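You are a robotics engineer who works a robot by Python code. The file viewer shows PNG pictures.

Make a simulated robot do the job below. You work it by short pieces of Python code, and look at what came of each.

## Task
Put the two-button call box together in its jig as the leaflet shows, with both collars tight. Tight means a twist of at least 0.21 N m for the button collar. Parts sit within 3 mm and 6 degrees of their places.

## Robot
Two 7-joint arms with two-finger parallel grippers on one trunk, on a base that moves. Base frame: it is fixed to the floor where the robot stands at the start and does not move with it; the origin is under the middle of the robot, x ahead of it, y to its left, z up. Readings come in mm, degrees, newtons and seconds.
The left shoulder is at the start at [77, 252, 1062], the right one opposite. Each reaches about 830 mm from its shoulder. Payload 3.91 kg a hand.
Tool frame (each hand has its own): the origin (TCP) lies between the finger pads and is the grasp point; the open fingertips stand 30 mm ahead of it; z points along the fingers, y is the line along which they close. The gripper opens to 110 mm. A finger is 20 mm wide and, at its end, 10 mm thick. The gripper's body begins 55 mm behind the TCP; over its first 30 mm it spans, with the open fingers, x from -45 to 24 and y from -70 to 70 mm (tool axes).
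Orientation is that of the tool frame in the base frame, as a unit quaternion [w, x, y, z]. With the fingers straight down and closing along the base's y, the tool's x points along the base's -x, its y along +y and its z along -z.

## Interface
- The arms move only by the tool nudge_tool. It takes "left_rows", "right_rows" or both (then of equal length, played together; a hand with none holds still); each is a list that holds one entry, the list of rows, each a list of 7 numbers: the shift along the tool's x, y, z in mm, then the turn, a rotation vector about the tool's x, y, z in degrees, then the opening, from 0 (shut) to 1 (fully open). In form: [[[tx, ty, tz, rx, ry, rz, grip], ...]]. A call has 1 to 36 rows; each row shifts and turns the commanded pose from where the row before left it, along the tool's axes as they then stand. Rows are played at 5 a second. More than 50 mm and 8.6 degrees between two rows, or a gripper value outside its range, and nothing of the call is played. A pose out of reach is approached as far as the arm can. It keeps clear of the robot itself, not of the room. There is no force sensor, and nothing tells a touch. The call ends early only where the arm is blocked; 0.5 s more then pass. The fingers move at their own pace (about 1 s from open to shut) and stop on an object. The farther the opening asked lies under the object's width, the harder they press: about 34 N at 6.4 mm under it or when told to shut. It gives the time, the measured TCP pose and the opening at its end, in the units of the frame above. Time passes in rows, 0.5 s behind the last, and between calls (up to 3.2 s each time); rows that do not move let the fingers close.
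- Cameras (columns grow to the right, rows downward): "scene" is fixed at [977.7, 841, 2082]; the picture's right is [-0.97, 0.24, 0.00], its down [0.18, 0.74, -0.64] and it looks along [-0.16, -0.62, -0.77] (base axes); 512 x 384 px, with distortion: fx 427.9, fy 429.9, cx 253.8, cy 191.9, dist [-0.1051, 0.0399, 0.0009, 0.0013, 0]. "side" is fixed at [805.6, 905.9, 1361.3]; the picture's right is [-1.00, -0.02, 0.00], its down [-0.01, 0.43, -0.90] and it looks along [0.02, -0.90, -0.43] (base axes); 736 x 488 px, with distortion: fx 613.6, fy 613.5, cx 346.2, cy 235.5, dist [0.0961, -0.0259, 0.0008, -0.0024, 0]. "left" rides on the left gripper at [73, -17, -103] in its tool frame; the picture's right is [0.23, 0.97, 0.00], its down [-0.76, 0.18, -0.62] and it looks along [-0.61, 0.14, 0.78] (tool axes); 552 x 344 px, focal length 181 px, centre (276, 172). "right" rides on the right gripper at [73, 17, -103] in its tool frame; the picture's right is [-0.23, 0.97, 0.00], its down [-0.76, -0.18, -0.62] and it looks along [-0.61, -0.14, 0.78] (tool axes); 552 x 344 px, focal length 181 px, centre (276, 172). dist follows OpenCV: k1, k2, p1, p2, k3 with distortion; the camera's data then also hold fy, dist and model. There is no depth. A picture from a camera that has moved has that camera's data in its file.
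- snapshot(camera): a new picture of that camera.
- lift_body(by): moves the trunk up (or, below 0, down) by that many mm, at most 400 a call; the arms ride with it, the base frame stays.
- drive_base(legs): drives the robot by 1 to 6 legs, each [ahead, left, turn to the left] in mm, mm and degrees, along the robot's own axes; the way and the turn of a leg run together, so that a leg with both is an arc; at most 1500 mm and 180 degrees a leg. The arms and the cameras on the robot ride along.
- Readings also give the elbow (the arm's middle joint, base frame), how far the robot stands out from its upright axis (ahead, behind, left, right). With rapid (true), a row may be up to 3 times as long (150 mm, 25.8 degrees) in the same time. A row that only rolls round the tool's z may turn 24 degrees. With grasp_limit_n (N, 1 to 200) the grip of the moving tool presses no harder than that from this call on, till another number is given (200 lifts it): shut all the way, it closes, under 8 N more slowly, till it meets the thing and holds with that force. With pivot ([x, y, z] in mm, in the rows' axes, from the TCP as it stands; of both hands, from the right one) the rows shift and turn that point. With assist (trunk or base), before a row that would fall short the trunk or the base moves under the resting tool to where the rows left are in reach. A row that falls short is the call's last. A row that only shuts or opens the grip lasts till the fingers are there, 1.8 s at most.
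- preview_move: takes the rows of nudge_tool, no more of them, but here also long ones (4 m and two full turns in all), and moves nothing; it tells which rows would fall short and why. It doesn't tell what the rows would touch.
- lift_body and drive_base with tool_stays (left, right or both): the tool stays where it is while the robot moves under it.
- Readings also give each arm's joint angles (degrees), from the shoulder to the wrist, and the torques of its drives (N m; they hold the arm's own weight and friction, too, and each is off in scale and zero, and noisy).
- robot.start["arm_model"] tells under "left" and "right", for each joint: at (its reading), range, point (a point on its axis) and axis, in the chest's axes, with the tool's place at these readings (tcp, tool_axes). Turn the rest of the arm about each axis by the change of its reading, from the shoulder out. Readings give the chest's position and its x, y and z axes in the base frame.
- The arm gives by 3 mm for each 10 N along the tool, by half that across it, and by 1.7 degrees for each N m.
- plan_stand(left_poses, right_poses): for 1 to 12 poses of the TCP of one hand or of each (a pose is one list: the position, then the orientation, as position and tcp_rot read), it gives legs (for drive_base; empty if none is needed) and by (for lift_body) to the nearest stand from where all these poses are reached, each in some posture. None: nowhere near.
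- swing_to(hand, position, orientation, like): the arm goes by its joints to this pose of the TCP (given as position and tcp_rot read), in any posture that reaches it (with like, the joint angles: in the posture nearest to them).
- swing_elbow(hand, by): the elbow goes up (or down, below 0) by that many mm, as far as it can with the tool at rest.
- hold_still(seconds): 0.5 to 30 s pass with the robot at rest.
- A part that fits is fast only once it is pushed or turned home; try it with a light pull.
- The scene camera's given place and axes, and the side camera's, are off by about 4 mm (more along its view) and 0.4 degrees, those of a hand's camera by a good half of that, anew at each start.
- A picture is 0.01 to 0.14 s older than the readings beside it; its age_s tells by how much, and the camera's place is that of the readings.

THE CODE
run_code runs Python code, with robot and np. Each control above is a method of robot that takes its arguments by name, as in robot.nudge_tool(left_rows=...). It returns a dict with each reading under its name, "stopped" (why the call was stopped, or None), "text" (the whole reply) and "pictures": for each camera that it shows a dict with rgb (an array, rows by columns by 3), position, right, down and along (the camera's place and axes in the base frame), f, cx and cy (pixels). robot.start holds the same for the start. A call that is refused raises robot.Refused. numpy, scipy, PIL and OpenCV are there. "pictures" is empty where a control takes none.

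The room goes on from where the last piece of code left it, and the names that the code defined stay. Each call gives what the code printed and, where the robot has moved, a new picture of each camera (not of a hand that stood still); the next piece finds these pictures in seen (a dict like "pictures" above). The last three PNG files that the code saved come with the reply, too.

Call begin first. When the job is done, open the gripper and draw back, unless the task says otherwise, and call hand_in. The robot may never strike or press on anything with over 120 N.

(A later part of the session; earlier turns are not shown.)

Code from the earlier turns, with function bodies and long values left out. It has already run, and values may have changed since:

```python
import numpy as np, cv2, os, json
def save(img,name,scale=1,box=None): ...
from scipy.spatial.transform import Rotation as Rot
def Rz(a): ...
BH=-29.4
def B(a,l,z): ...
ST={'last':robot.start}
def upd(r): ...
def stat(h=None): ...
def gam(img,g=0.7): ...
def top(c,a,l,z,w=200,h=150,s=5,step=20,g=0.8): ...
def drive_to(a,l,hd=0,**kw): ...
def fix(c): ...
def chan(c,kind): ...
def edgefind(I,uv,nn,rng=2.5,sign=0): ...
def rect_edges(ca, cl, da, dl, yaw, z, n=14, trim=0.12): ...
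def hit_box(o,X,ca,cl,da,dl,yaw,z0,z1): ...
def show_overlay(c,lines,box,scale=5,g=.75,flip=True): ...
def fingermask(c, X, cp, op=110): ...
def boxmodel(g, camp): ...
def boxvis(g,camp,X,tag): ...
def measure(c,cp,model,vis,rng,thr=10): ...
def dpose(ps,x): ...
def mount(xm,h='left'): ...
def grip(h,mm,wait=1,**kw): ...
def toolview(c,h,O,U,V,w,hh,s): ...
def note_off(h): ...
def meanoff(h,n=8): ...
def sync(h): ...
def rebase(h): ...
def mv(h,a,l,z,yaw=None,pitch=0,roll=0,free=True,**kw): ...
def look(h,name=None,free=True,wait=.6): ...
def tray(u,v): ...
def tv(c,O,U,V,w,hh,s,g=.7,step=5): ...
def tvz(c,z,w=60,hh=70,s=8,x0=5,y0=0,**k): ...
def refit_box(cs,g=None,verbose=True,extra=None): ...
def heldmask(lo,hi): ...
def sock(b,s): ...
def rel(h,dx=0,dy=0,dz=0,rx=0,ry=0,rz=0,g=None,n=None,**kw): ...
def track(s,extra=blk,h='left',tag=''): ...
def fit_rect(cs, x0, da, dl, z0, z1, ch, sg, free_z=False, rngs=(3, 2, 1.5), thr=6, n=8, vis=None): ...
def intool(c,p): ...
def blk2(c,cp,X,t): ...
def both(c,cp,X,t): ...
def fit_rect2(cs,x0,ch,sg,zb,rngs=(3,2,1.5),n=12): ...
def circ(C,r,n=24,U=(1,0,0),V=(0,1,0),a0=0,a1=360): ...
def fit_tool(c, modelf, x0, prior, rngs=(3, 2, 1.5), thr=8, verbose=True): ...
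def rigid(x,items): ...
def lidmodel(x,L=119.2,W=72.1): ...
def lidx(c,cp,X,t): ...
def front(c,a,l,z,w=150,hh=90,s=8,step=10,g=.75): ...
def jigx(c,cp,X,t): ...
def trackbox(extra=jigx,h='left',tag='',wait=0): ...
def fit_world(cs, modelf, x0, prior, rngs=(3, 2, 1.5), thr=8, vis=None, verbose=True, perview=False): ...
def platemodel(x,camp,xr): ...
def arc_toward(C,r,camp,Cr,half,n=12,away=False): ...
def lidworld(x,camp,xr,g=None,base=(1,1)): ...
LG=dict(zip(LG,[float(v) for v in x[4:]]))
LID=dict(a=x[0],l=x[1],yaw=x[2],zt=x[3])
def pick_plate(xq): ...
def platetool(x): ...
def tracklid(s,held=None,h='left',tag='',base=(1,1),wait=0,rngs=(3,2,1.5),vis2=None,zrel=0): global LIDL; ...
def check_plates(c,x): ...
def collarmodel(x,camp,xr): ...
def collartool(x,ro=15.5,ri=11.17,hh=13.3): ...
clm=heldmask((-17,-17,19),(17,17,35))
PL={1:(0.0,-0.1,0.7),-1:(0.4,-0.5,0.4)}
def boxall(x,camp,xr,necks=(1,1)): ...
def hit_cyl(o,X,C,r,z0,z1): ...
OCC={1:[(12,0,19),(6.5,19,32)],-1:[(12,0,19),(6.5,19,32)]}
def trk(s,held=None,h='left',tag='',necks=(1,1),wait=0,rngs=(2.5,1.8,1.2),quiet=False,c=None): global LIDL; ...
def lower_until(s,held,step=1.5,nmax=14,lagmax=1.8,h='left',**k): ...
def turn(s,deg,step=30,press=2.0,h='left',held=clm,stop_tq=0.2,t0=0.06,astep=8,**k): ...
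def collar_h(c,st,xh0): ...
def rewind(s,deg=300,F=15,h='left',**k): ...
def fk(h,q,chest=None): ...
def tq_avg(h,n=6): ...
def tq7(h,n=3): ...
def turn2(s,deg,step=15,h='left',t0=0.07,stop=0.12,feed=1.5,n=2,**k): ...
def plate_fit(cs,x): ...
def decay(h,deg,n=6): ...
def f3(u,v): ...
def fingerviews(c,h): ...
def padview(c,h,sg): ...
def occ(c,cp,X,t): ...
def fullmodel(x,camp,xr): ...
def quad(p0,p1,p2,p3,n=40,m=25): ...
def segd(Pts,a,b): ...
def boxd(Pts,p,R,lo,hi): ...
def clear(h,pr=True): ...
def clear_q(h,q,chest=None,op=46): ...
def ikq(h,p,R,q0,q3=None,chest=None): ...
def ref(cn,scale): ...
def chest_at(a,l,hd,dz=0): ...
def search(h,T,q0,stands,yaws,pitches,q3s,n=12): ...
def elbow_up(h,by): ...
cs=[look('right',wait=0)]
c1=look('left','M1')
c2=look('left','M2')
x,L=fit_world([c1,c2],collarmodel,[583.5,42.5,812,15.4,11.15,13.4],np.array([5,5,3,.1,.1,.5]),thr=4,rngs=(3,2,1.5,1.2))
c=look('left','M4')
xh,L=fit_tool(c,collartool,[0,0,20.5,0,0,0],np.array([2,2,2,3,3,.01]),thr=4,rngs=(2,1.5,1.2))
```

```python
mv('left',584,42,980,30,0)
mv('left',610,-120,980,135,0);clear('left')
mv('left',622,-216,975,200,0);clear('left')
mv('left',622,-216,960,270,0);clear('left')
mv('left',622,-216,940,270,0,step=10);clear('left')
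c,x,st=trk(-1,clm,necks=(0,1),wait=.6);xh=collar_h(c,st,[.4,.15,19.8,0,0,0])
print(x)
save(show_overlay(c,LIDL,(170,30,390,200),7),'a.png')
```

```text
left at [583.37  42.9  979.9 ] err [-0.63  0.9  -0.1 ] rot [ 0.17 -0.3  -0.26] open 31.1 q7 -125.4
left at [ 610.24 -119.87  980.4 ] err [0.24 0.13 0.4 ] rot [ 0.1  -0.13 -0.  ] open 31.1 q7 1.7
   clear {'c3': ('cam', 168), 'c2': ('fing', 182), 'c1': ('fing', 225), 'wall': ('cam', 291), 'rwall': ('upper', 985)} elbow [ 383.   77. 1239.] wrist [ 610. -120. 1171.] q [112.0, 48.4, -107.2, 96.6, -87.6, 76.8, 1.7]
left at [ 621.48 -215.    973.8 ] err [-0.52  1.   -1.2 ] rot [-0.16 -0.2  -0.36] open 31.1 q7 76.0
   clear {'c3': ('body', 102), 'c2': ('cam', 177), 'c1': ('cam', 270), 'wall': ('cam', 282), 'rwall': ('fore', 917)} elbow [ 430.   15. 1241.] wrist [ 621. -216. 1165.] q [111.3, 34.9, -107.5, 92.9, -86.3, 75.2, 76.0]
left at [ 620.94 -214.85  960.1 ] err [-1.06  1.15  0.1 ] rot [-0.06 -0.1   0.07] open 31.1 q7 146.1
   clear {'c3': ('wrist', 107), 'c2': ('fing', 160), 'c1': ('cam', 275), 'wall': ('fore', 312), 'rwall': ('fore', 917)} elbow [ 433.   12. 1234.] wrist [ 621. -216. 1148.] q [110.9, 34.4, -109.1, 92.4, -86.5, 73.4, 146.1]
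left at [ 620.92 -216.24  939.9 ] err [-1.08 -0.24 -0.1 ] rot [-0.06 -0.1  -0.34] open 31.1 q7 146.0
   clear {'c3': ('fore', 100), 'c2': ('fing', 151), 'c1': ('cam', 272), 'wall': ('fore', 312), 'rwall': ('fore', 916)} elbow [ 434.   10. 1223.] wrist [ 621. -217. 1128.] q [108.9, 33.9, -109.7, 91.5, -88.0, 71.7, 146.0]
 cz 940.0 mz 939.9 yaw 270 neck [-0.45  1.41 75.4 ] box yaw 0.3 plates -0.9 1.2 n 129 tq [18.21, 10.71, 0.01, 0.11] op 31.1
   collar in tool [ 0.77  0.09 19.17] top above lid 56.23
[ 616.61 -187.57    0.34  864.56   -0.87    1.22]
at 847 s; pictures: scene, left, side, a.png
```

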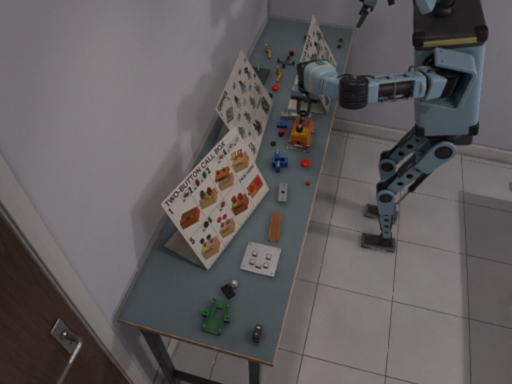

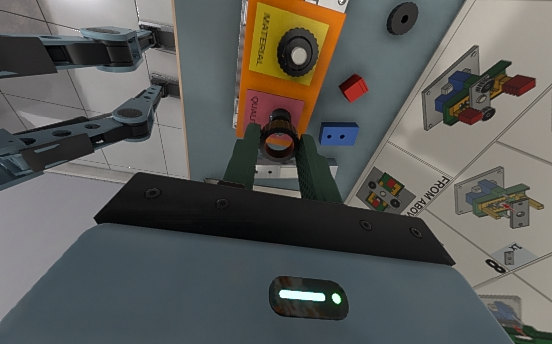

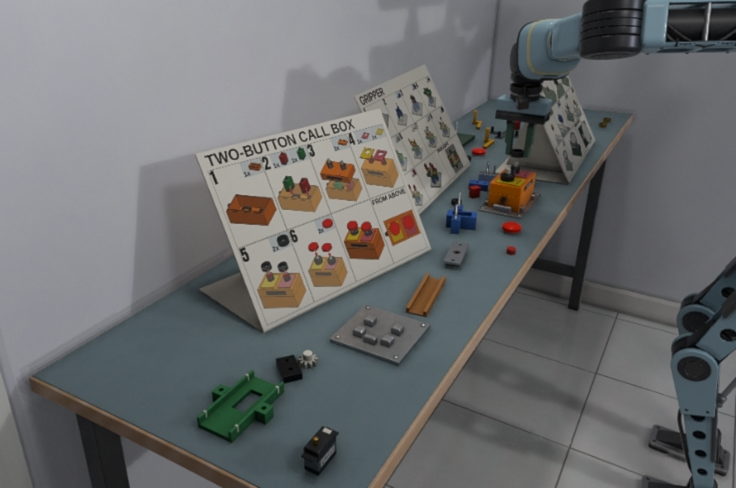

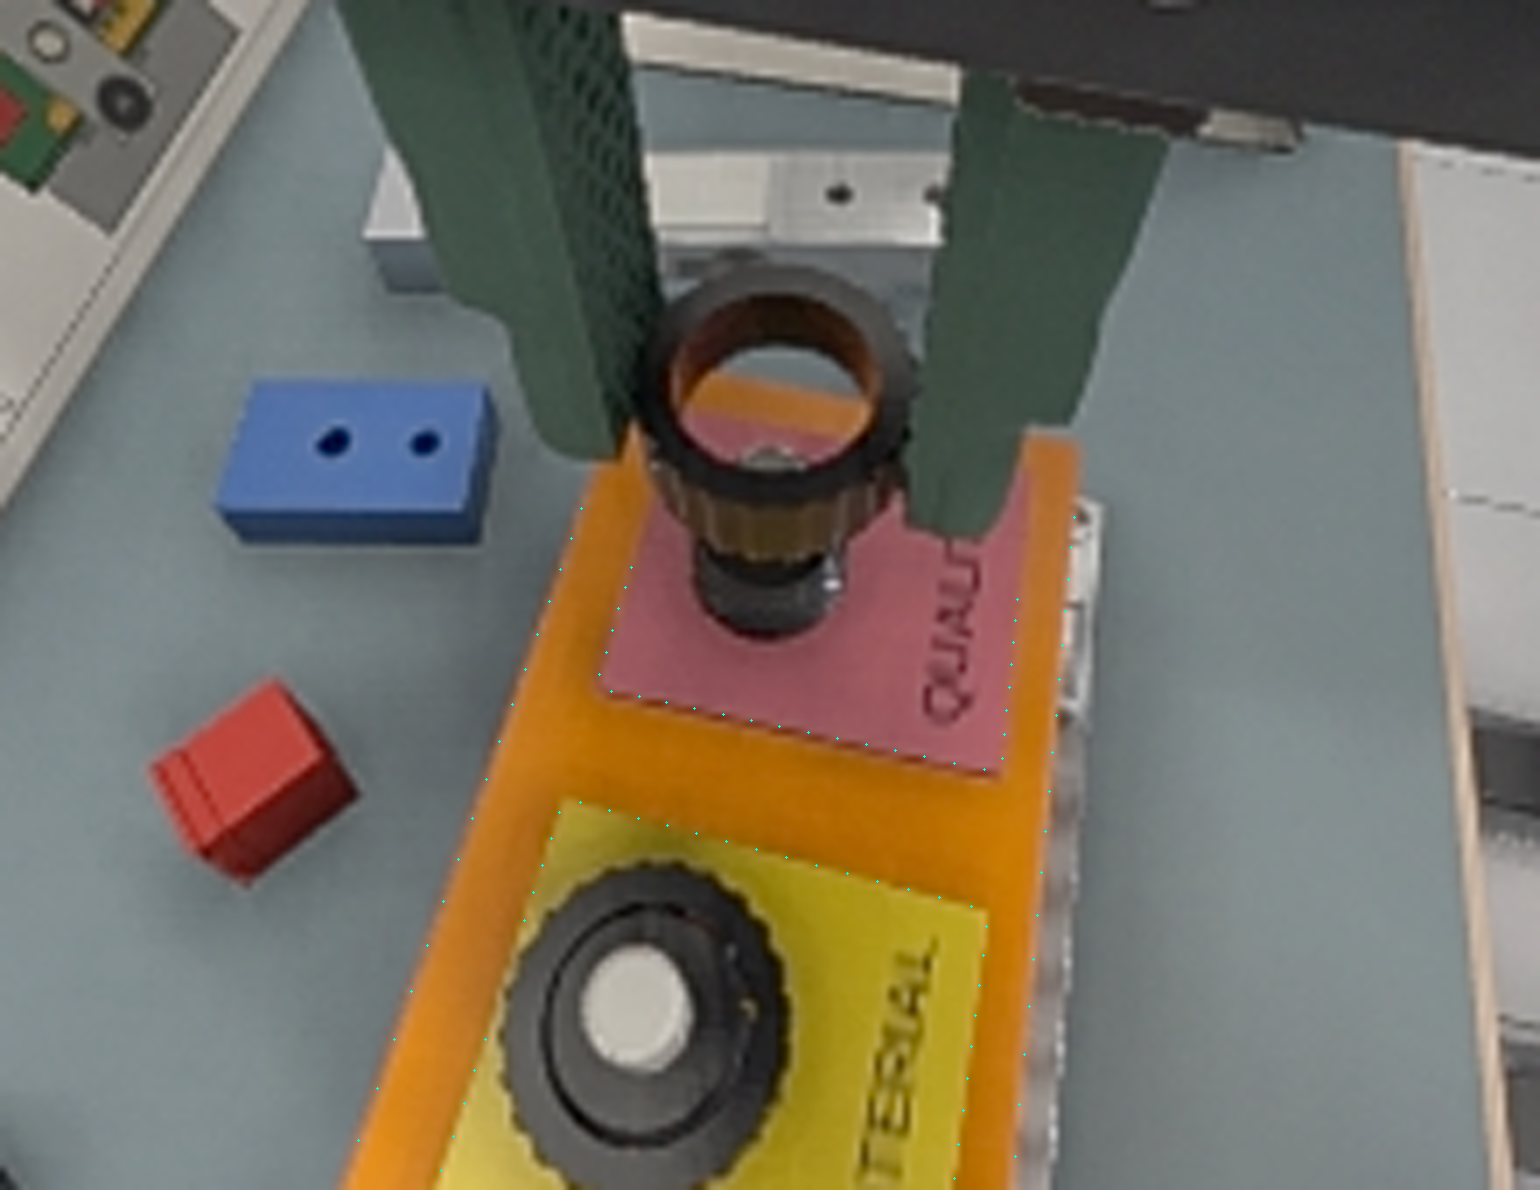

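```python
NK=(0,1)
rel('left',st[0]-.5,st[1]-.1,0);rel('left',0,0,st[2]-55,step=7)
for i in range(3):
    c,x,st=trk(-1,clm,necks=NK,wait=.6)
    e=np.array([st[0]-.45,st[1]-.1])
    if np.abs(e).max()<.35:break
    rel('left',e[0],e[1],0)
xh=collar_h(c,st,[.4,.15,19.8,0,0,0])
c,x,st,lag=lower_until(-1,clm,step=1.5,nmax=14,lagmax=1.8,necks=NK)
xh=collar_h(c,st,[.4,.15,19.8,0,0,0])
save(show_overlay(c,LIDL,(170,30,390,200),7),'a.png')
```

```text
cz 919.6 mz 920.2 yaw 270 neck [ 0.91  0.02 55.21] box yaw 0.5 plates -0.9 1.1 n 111 tq [18.74, 10.25, 0.07, 0.09] op 31.1
 cz 919.6 mz 920.2 yaw 270 neck [ 0.85 -0.03 55.26] box yaw 0.4 plates -0.9 1.1 n 113 tq [18.88, 10.06, 0.05, 0.09] op 31.1
 cz 919.6 mz 919.9 yaw 270 neck [-0.14  0.23 55.23] box yaw 0.4 plates -0.9 1.3 n 111 tq [18.95, 10.34, 0.1, 0.13] op 31.1
   collar in tool [ 0.58  0.13 19.42] top above lid 35.82
 cz 918.1 mz 917.5 yaw 270 neck [ 0.85 -0.09 53.72] box yaw 0.5 plates -0.9 1.2 n 111 tq [18.36, 10.1, 0.03, 0.13] op 31.1
 cz 916.6 mz 916.8 yaw 270 neck [ 0.81 -0.   52.6 ] box yaw 0.4 plates -0.9 1.1 n 109 tq [18.66, 10.2, 0.1, 0.07] op 31.1
 cz 915.1 mz 915.1 yaw 270 neck [ 0.7  -0.11 51.32] box yaw 0.5 plates -1.0 1.1 n 112 tq [17.95, 10.05, -0.03, 0.06] op 31.1
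 cz 913.6 mz 913.9 yaw 270 neck [ 0.64 -0.02 49.32] box yaw 0.5 plates -1.0 1.1 n 108 tq [18.27, 10.47, -0.04, 0.09] op 31.1
 cz 912.1 mz 911.7 yaw 270 neck [ 0.65  0.06 48.28] box yaw 0.4 plates -0.9 1.1 n 106 tq [18.51, 10.88, -0.03, 0.12] op 31.1
 cz 910.6 mz 911.3 yaw 270 neck [ 0.53 -0.02 46.89] box yaw 0.5 plates -0.9 1.1 n 105 tq [17.77, 9.9, -0.07, 0.08] op 31.1
 cz 909.1 mz 910.0 yaw 270 neck [ 0.6   0.16 44.78] box yaw 0.5 plates -1.0 1.1 n 106 tq [19.2, 10.74, 0.07, 0.11] op 31.1
 cz 907.6 mz 908.5 yaw 270 neck [ 0.58  0.02 43.82] box yaw 0.5 plates -0.9 1.1 n 108 tq [18.37, 10.47, 0.02, 0.15] op 31.1
 cz 906.1 mz 907.1 yaw 270 neck [ 0.56 -0.12 42.13] box yaw 0.5 plates -0.9 1.2 n 105 tq [18.12, 10.31, 0.06, 0.01] op 31.1
 cz 904.6 mz 904.3 yaw 270 neck [ 0.55 -0.15 40.5 ] box yaw 0.5 plates -0.9 1.1 n 105 tq [18.87, 10.2, 0.08, 0.13] op 31.1
 cz 903.1 mz 902.8 yaw 270 neck [ 0.19 -0.25 38.7 ] box yaw 0.3 plates -0.9 1.2 n 105 tq [18.53, 10.17, -0.06, 0.13] op 31.1
 cz 901.6 mz 902.6 yaw 270 neck [ 0.21 -0.27 38.69] box yaw 0.3 plates -0.9 1.2 n 105 tq [16.91, 10.18, -0.12, 0.15] op 31.1
 cz 900.1 mz 902.5 yaw 270 neck [ 0.23 -0.24 38.61] box yaw 0.3 plates -0.9 1.2 n 105 tq [15.34, 7.89, -0.18, 0.04] op 31.1
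contact, lag 2.7
   collar in tool [ 0.54  0.15 19.59] top above lid 19.02
at 858 s; pictures: scene, left, side, a.png
```

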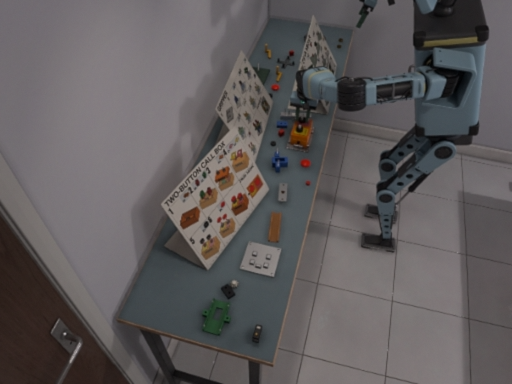

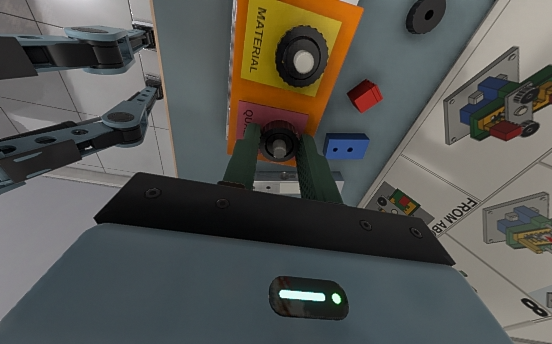

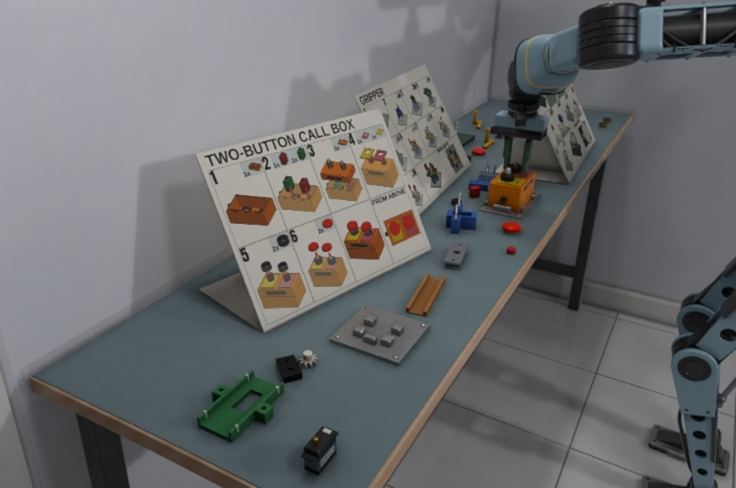

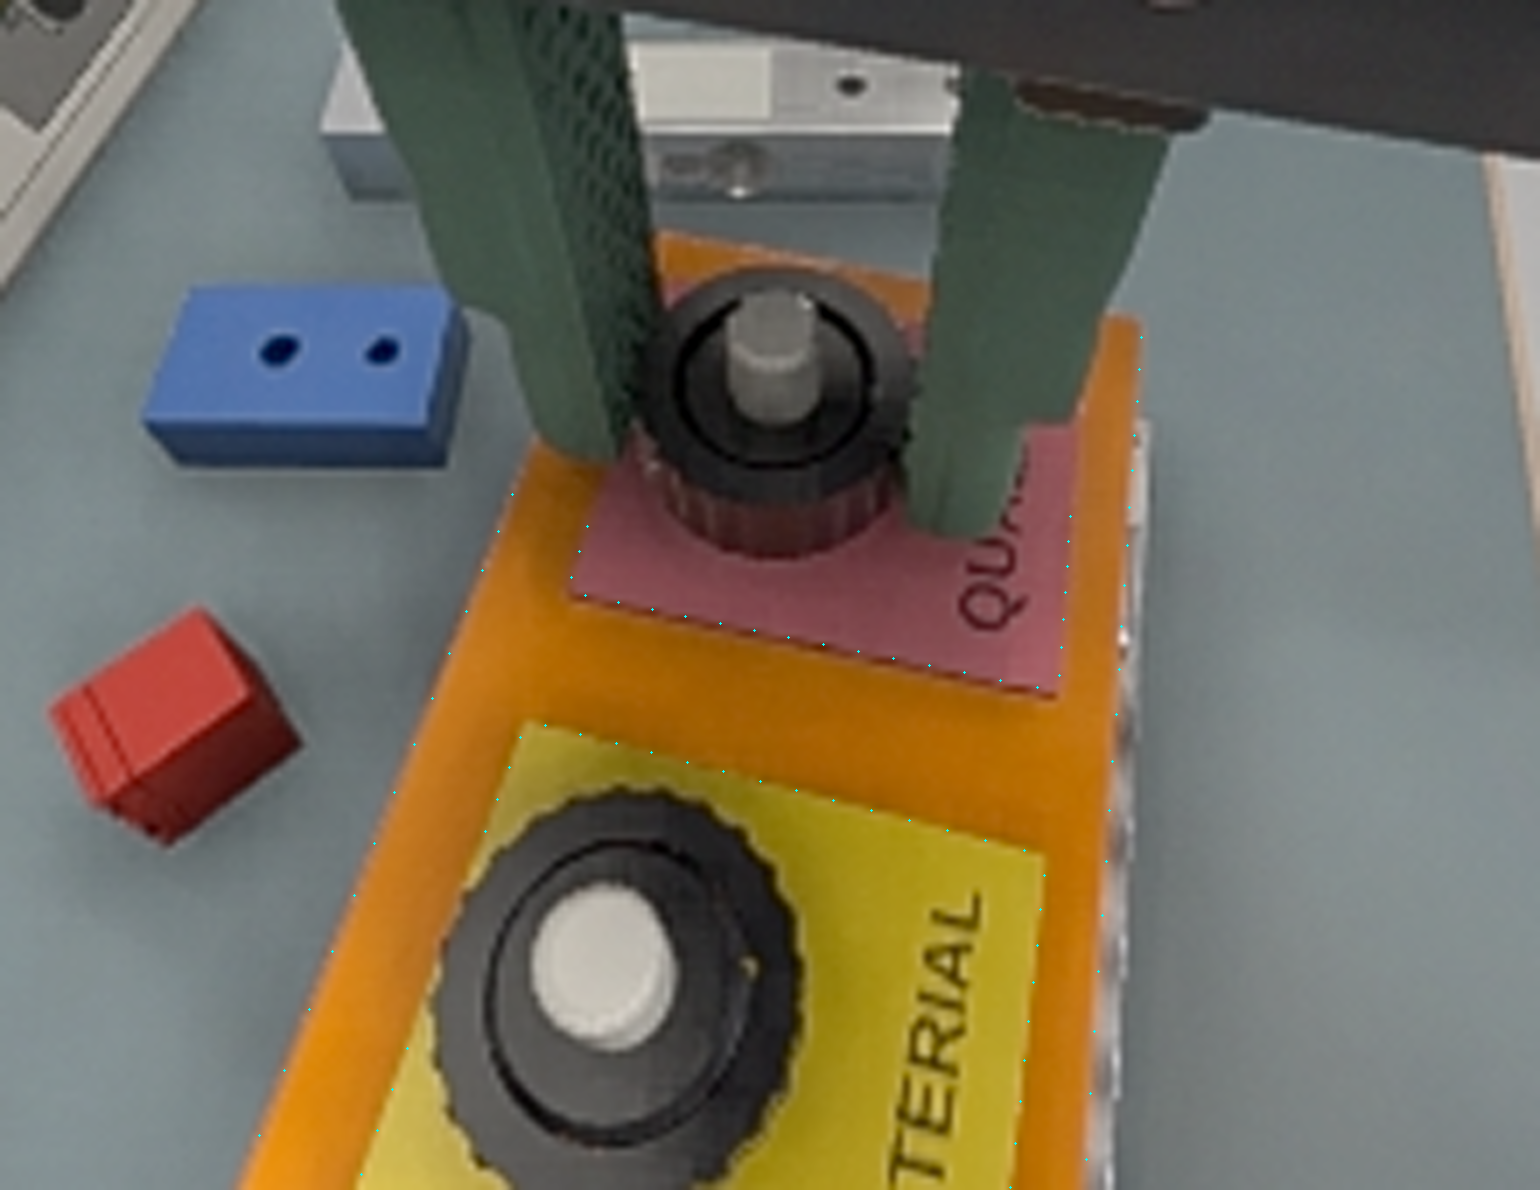

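```python
OCC[-1]=[(17,0,20),(12,16,19),(6.5,19,32)];NK=(0,0)
rel('left',0,0,-.5)
for i in range(5):
    c,x,st=turn2(-1,60,step=30,n=1,stop=.2,necks=NK)
    if clear('left',pr=False)<25: clear('left');break
xh=collar_h(c,st,[.4,.15,19.8,0,0,0]);clear('left')
save(show_overlay(c,LIDL,(170,30,390,200),7),'a.png')
```

```text
dT -0.06 cz 900.5 mz 902.4 yaw 240 neck [ 0.67 -0.15 38.69] box yaw 0.0 plates 0.2 2.3 n 122 tq [16.39, 9.17, -0.16, 0.01] op 31.1
dT -0.01 cz 900.4 mz 902.6 yaw 210 neck [ 0.51  0.03 38.62] box yaw 0.3 plates -0.9 1.9 n 149 tq [15.64, 9.13, -0.17, 0.06] op 31.1
dT -0.05 cz 900.2 mz 902.5 yaw 180 neck [ 0.64  0.11 38.43] box yaw 0.1 plates -1.1 0.5 n 140 tq [16.98, 9.55, -0.39, 0.02] op 31.1
dT -0.03 cz 900.1 mz 902.3 yaw 150 neck [ 0.83  0.11 38.44] box yaw 0.4 plates -0.6 -0.4 n 95 tq [16.7, 10.28, -0.67, 0.04] op 31.1
dT 0.06 cz 900.0 mz 902.9 yaw 120 neck [ 1.15 -0.14 37.6 ] box yaw -0.4 plates -1.3 -0.2 n 82 tq [16.97, 10.37, -0.32, 0.13] op 31.1
dT -0.07 cz 899.9 mz 902.7 yaw 90 neck [ 0.76  0.08 37.6 ] box yaw 0.1 plates -1.7 -0.8 n 65 tq [17.03, 10.87, -0.42, 0.0] op 31.0
dT -0.01 cz 899.7 mz 902.6 yaw 60 neck [ 0.9  -0.   37.79] box yaw 0.3 plates 1.0 -1.4 n 75 tq [16.17, 10.56, -0.19, 0.06] op 31.1
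dT -0.03 cz 899.6 mz 902.4 yaw 30 neck [ 1.15  0.19 37.65] box yaw -0.4 plates -1.4 0.1 n 114 tq [16.52, 9.91, 0.05, 0.04] op 31.0
dT -0.03 cz 899.5 mz 902.5 yaw 360 neck [ 0.91 -0.11 37.57] box yaw -0.4 plates -1.4 0.1 n 104 tq [16.91, 9.84, -0.37, 0.04] op 31.0
dT -0.03 cz 899.4 mz 902.3 yaw 330 neck [ 0.83 -0.25 37.44] box yaw -0.3 plates -0.7 0.8 n 134 tq [16.25, 9.69, -0.06, 0.04] op 31.0
   collar in tool [ 0.18  0.26 19.8 ] top above lid 17.64
   clear {'c3': ('body', 85), 'c2': ('fing', 146), 'c1': ('fore', 288), 'wall': ('fore', 310), 'rwall': ('fore', 915)} elbow [ 439.    2. 1206.] wrist [ 623. -218. 1091.] q [105.5, 32.3, -111.5, 88.9, -90.3, 68.1, -154.0]
at 875 s; pictures: scene, left, side, a.png
```

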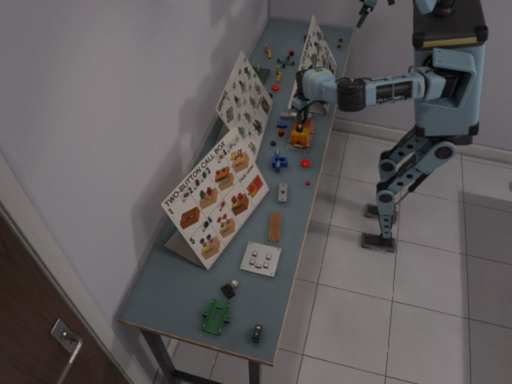

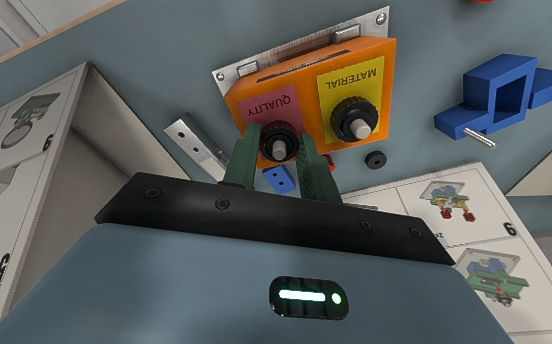

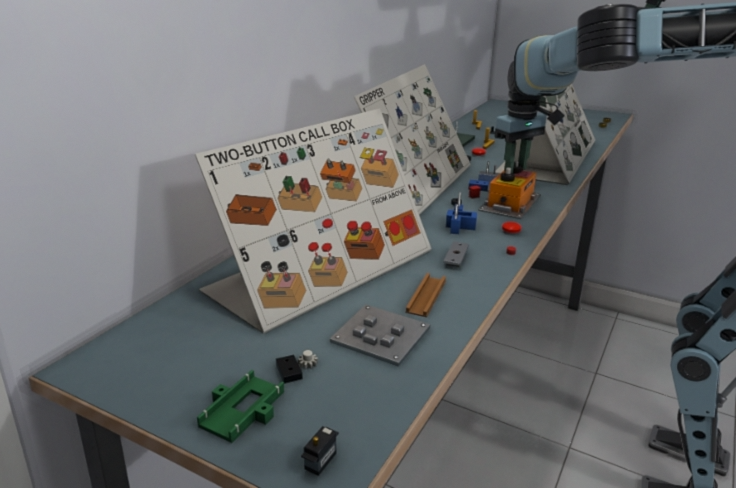

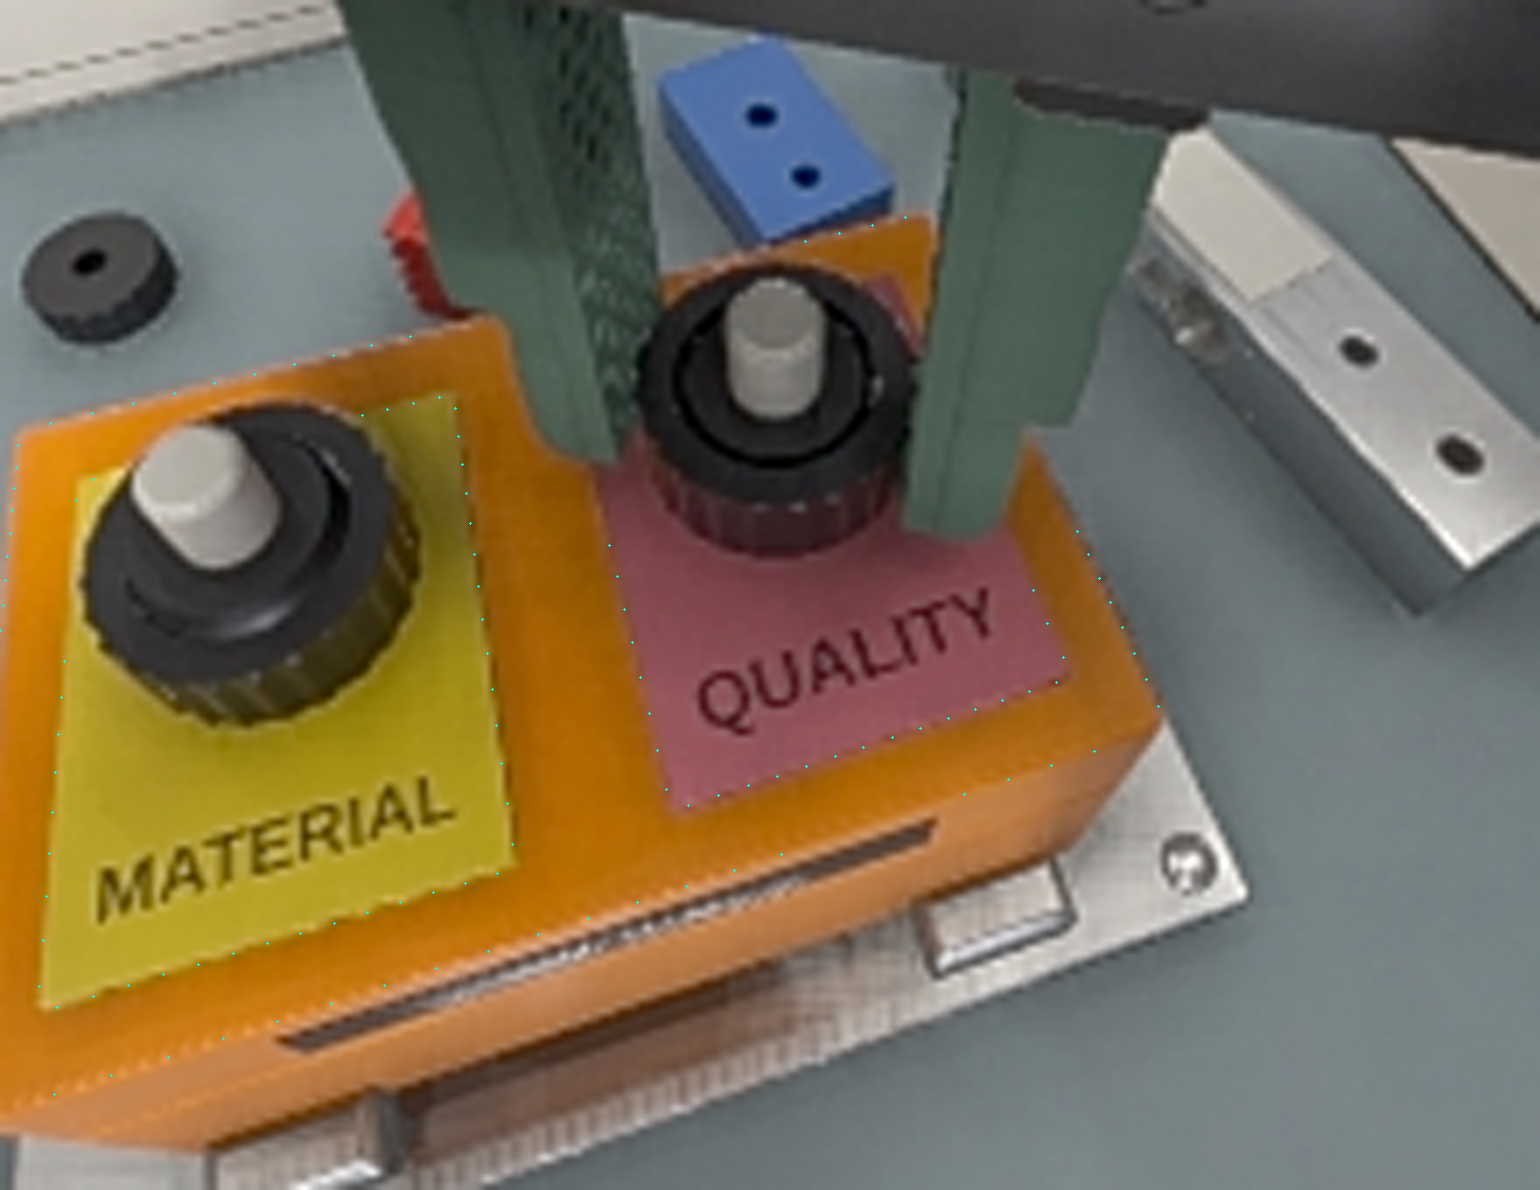

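```python
c,x,st=rewind(-1,300,F=15,necks=NK)
rel('left',0,0,1.2);c,x,st=trk(-1,clm,necks=NK,tag='pre')
c,x,st=turn2(-1,300,step=60,n=1,stop=.18,necks=NK)
xh=collar_h(c,st,[.4,.15,20,0,0,0])
```

```text
left opening 40.1
open cz 900.4 mz 902.7 yaw 270 neck [-0.11 -0.6  37.67] box yaw -0.1 plates -0.9 1.0 n 113 tq [17.92, 9.95, 0.1, 0.02] op 40.1
   collar in tool [ 0.22 -0.29 19.66] top above lid 18.01
left opening 31.3
shut cz 900.4 mz 902.7 yaw 270 neck [ 0.66 -0.26 37.78] box yaw -0.1 plates -0.7 0.8 n 100 tq [18.69, 10.12, 0.13, 0.07] op 31.2
   collar in tool [ 0.31  0.12 19.59] top above lid 18.19
pre cz 899.2 mz 902.7 yaw 270 neck [-0.04 -0.21 37.76] box yaw -0.0 plates -0.9 0.7 n 114 tq [16.87, 9.49, -0.07, 0.08] op 31.2
dT -0.12 cz 898.9 mz 902.1 yaw 210 neck [ 0.32  0.17 37.36] box yaw 0.3 plates -1.1 1.2 n 150 tq [16.66, 9.61, -0.1, -0.05] op 31.2
dT 0.00 cz 898.7 mz 901.8 yaw 150 neck [ 0.55  0.12 37.25] box yaw 0.3 plates -1.0 0.2 n 97 tq [17.29, 10.34, -0.46, 0.07] op 31.2
dT -0.01 cz 898.4 mz 902.1 yaw 90 neck [ 0.54  0.03 36.76] box yaw -0.1 plates -2.5 -0.8 n 64 tq [17.4, 10.24, -0.34, 0.06] op 31.2
dT -0.04 cz 898.2 mz 901.6 yaw 30 neck [ 0.83  0.16 36.57] box yaw -0.2 plates -1.8 -0.4 n 114 tq [16.69, 10.43, -0.38, 0.03] op 31.2
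dT 0.02 cz 897.9 mz 900.5 yaw 330 neck [ 0.49 -0.05 36.39] box yaw -0.6 plates -0.7 1.0 n 133 tq [17.6, 9.7, 0.06, 0.09] op 31.2
   collar in tool [-0.37  0.41 19.83] top above lid 16.55
at 896 s; pictures: scene, side
```

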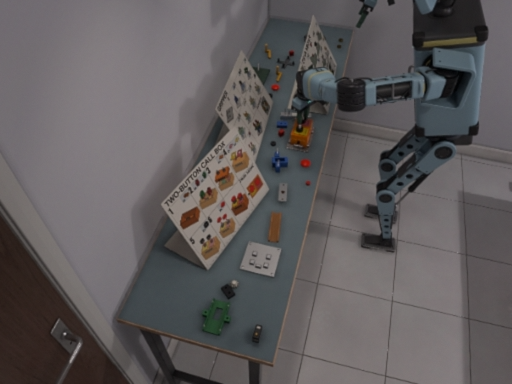

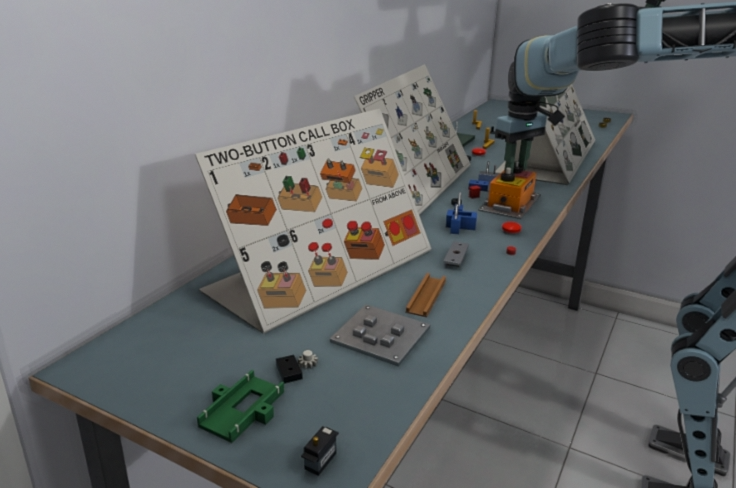

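```python
rel('left',0,0,-2.5);grip('left',42)
rel('left',0,0,0,rz=-150,astep=20);rel('left',0,0,0,rz=-150,astep=20)
grip('left',63)
c,x,st=trk(-1,None,necks=NK,wait=.5,tag='open')
Cp=B(x[0],x[1],x[3])+Rz(BH+x[2])@[LG['sa'],-LG['sp']/2,0]+B(PL[-1][0],PL[-1][1],0)+Rz(BH+x[2]+x[5])@[-8.45,0,0]
e=intool(c,Cp);print('plate centre in tool',e)
rel('left',e[0],e[1],0,rz=-(x[2]+x[5]));rel('left',0,0,st[2]-32,step=3)
c,x,st=trk(-1,None,necks=NK,wait=.5,tag='low')
save(show_overlay(c,LIDL,(170,30,390,200),7),'a.png')
```

```text
left opening 41.9
left opening 63.0
open cz 900.4 mz 903.4 yaw 270 neck [ 0.97  0.19 38.94] box yaw -0.1 plates -0.7 2.4 n 125 tq [18.83, 10.1, 0.08, 0.09] op 63.0
plate centre in tool [ 0.64 -7.36 38.95]
low cz 893.5 mz 896.6 yaw 272 neck [ 0.02  7.55 32.11] box yaw 0.0 plates -0.1 2.2 n 133 tq [19.03, 10.51, 0.12, 0.09] op 63.0
at 904 s; pictures: scene, left, side, a.png
```

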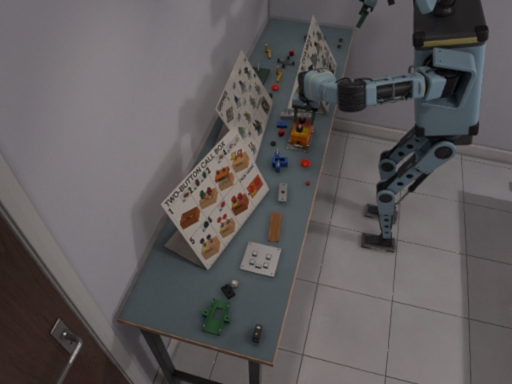

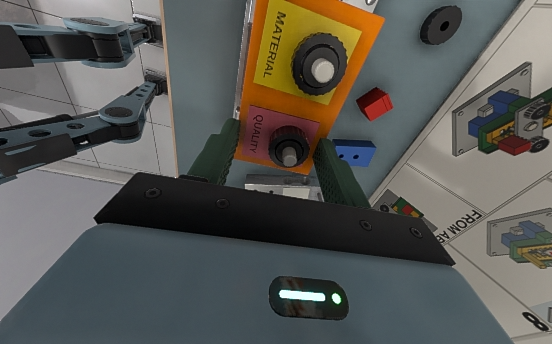

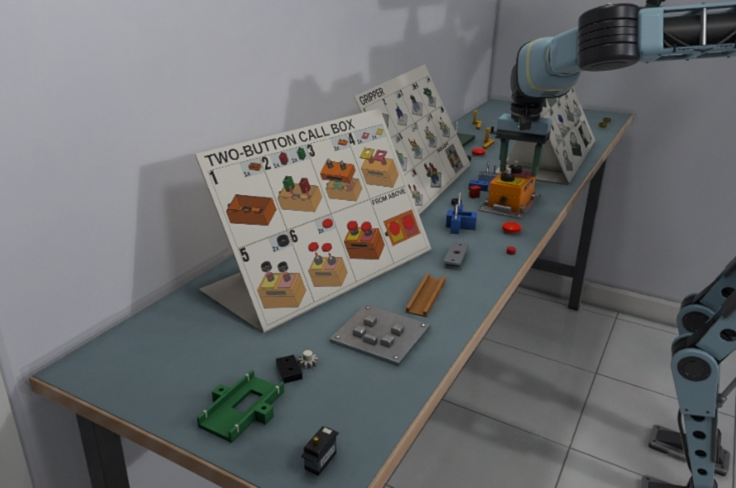

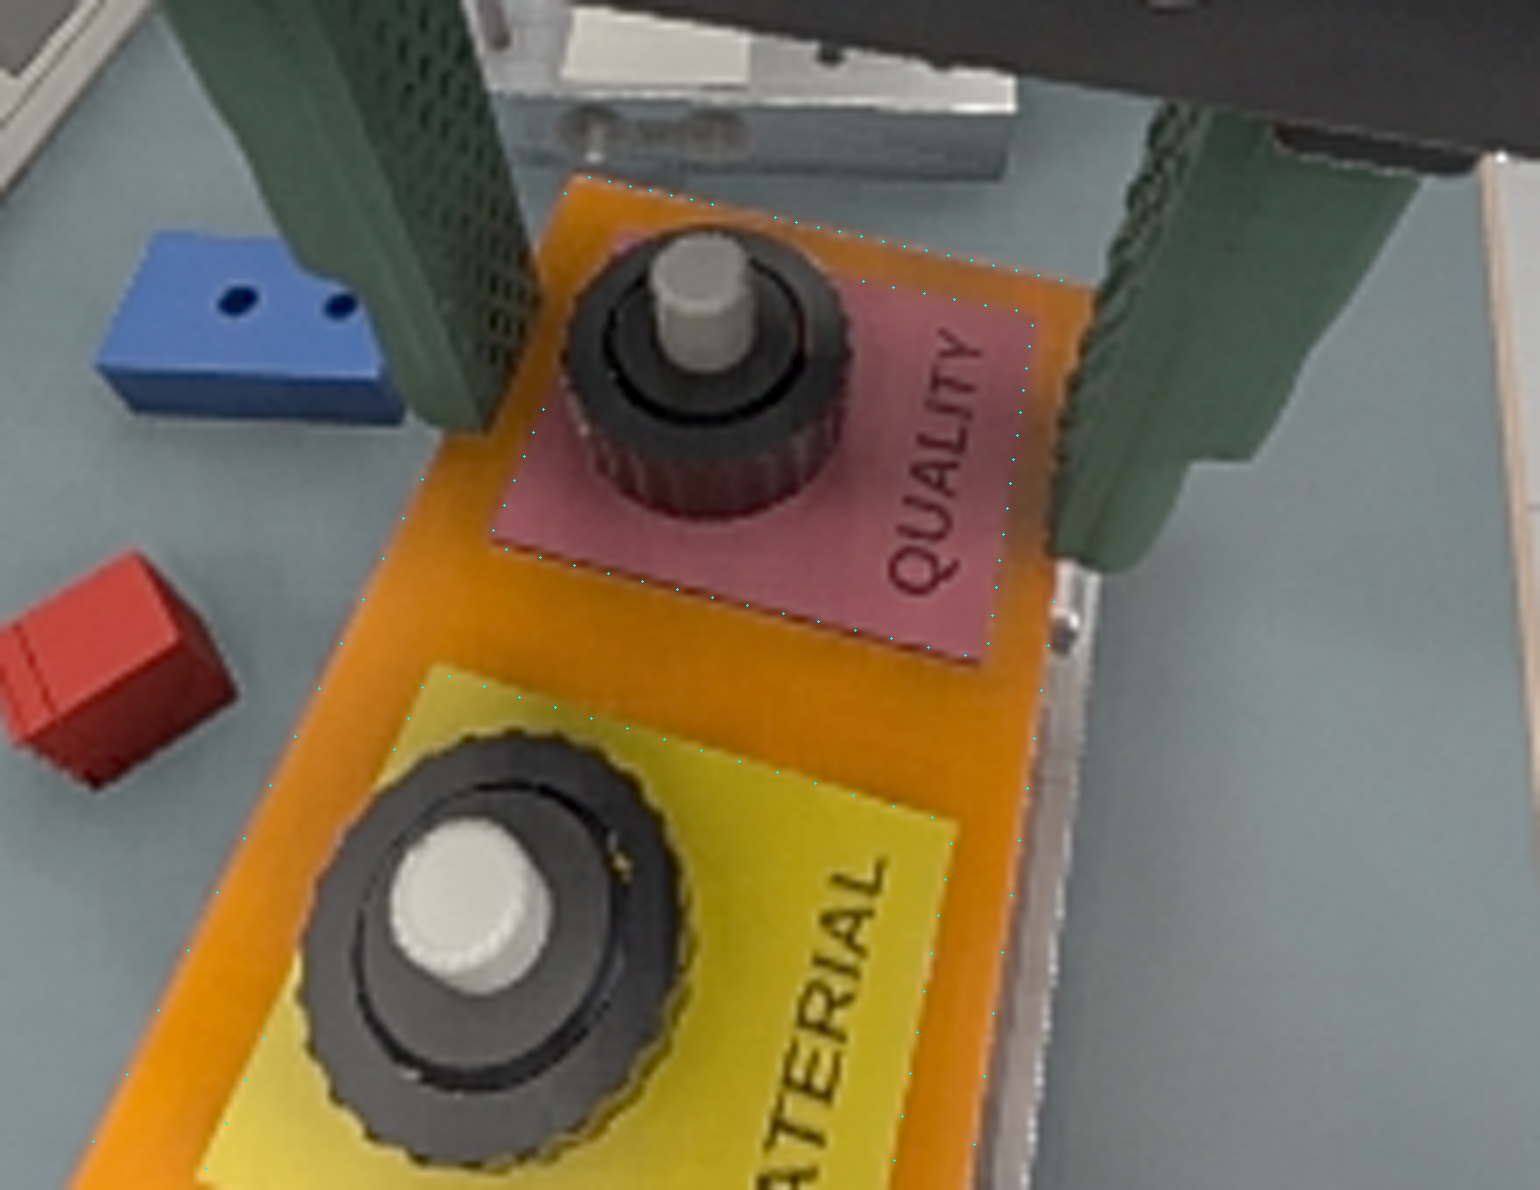

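```python
pf=plate_fit([c],x)
for i in range(3):
    rel('left',0,0,.8);c,x,st=trk(-1,None,necks=NK,tag='down')
    if st[2]<30.3:break
grip('left',0,grasp_limit_n=6);upd(robot.hold_still(seconds=.6))
c,x,st=trk(-1,None,necks=NK,tag='shut');pf=plate_fit([c],x)
```

```text
plate 1 centre offset [0.47 0.3 ] yaw to lid -0.86 lid [ 615.68 -188.25    0.03]
plate -1 centre offset [ 0.7  -0.93] yaw to lid 0.73 lid [ 615.69 -188.26    0.04]
down cz 892.7 mz 896.1 yaw 272 neck [ 0.02  7.63 31.23] box yaw 0.1 plates 0.4 2.2 n 133 tq [18.08, 9.5, 0.01, 0.12] op 63.0
down cz 891.9 mz 896.0 yaw 272 neck [-0.03  7.58 31.07] box yaw 0.1 plates 0.3 2.1 n 132 tq [17.5, 9.94, -0.13, 0.12] op 63.0
down cz 891.1 mz 895.9 yaw 272 neck [ 0.    7.56 31.03] box yaw 0.1 plates 0.4 2.2 n 130 tq [16.94, 9.26, 0.03, 0.13] op 63.0
left opening 54.8
shut cz 891.1 mz 895.9 yaw 272 neck [ 0.07  7.8  30.96] box yaw 0.2 plates 0.1 2.2 n 118 tq [17.22, 8.94, 0.04, 0.04] op 54.8
plate 1 centre offset [0.51 0.33] yaw to lid -0.82 lid [ 616.67 -187.47   -0.02]
plate -1 centre offset [ 0.85 -0.87] yaw to lid 1.01 lid [ 616.69 -187.49   -0.  ]
at 907 s; pictures: scene, left, side
```

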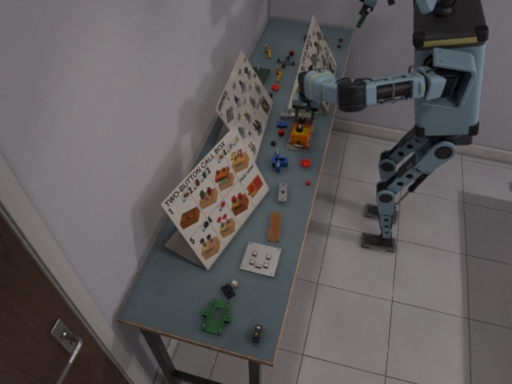

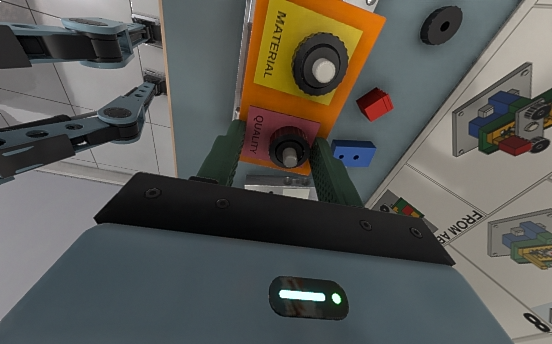

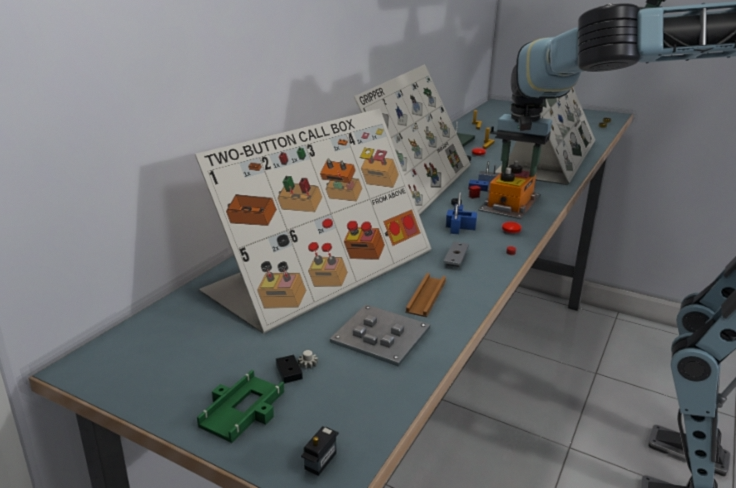

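```python
def rot_about(h,pt,deg,dz=0):
    pt=np.array([pt[0],pt[1],0.]);d=pt-Rot.from_rotvec([0,0,np.radians(deg)]).apply(pt)
    return rel(h,d[0],d[1],dz,rz=deg)
rel('left',0,0,-.8)
for i in range(3):
    rot_about('left',st,-1.1);c,x,st=trk(-1,None,necks=NK,tag='rot');pf=plate_fit([c],x)
    if pf[-1]>4.0:break
grip('left',63);rel('left',0,0,-5)
c,x,st=trk(-1,None,necks=NK,wait=.5,tag='up');pf=plate_fit([c],x)
save(show_overlay(c,LIDL,(170,30,390,200),7),'a.png')
```

```text
rot cz 891.9 mz 895.9 yaw 273 neck [-0.04  7.91 31.01] box yaw 0.2 plates 0.1 3.1 n 118 tq [17.64, 10.45, -0.03, 0.11] op 54.8
plate 1 centre offset [0.51 0.4 ] yaw to lid -0.96 lid [ 616.71 -187.66    0.17]
plate -1 centre offset [ 1.17 -0.44] yaw to lid 3.36 lid [ 616.72 -187.66    0.17]
rot cz 891.9 mz 895.9 yaw 274 neck [-0.23  7.85 30.96] box yaw 0.2 plates 0.1 3.5 n 121 tq [18.19, 10.84, 0.03, 0.17] op 54.8
plate 1 centre offset [0.55 0.38] yaw to lid -0.87 lid [ 616.7  -187.64    0.08]
plate -1 centre offset [ 1.21 -0.43] yaw to lid 4.56 lid [ 616.72 -187.66    0.11]
left opening 63.1
up cz 896.9 mz 899.1 yaw 274 neck [-0.74  8.   35.28] box yaw -0.1 plates -0.6 3.2 n 140 tq [18.17, 9.5, 0.0, 0.07] op 62.9
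plate 1 centre offset [0.53 0.38] yaw to lid -0.93 lid [ 617.02 -187.75    0.11]
plate -1 centre offset [ 0.57 -0.91] yaw to lid 3.04 lid [ 617.03 -187.76    0.12]
at 910 s; pictures: scene, left, side, a.png
```

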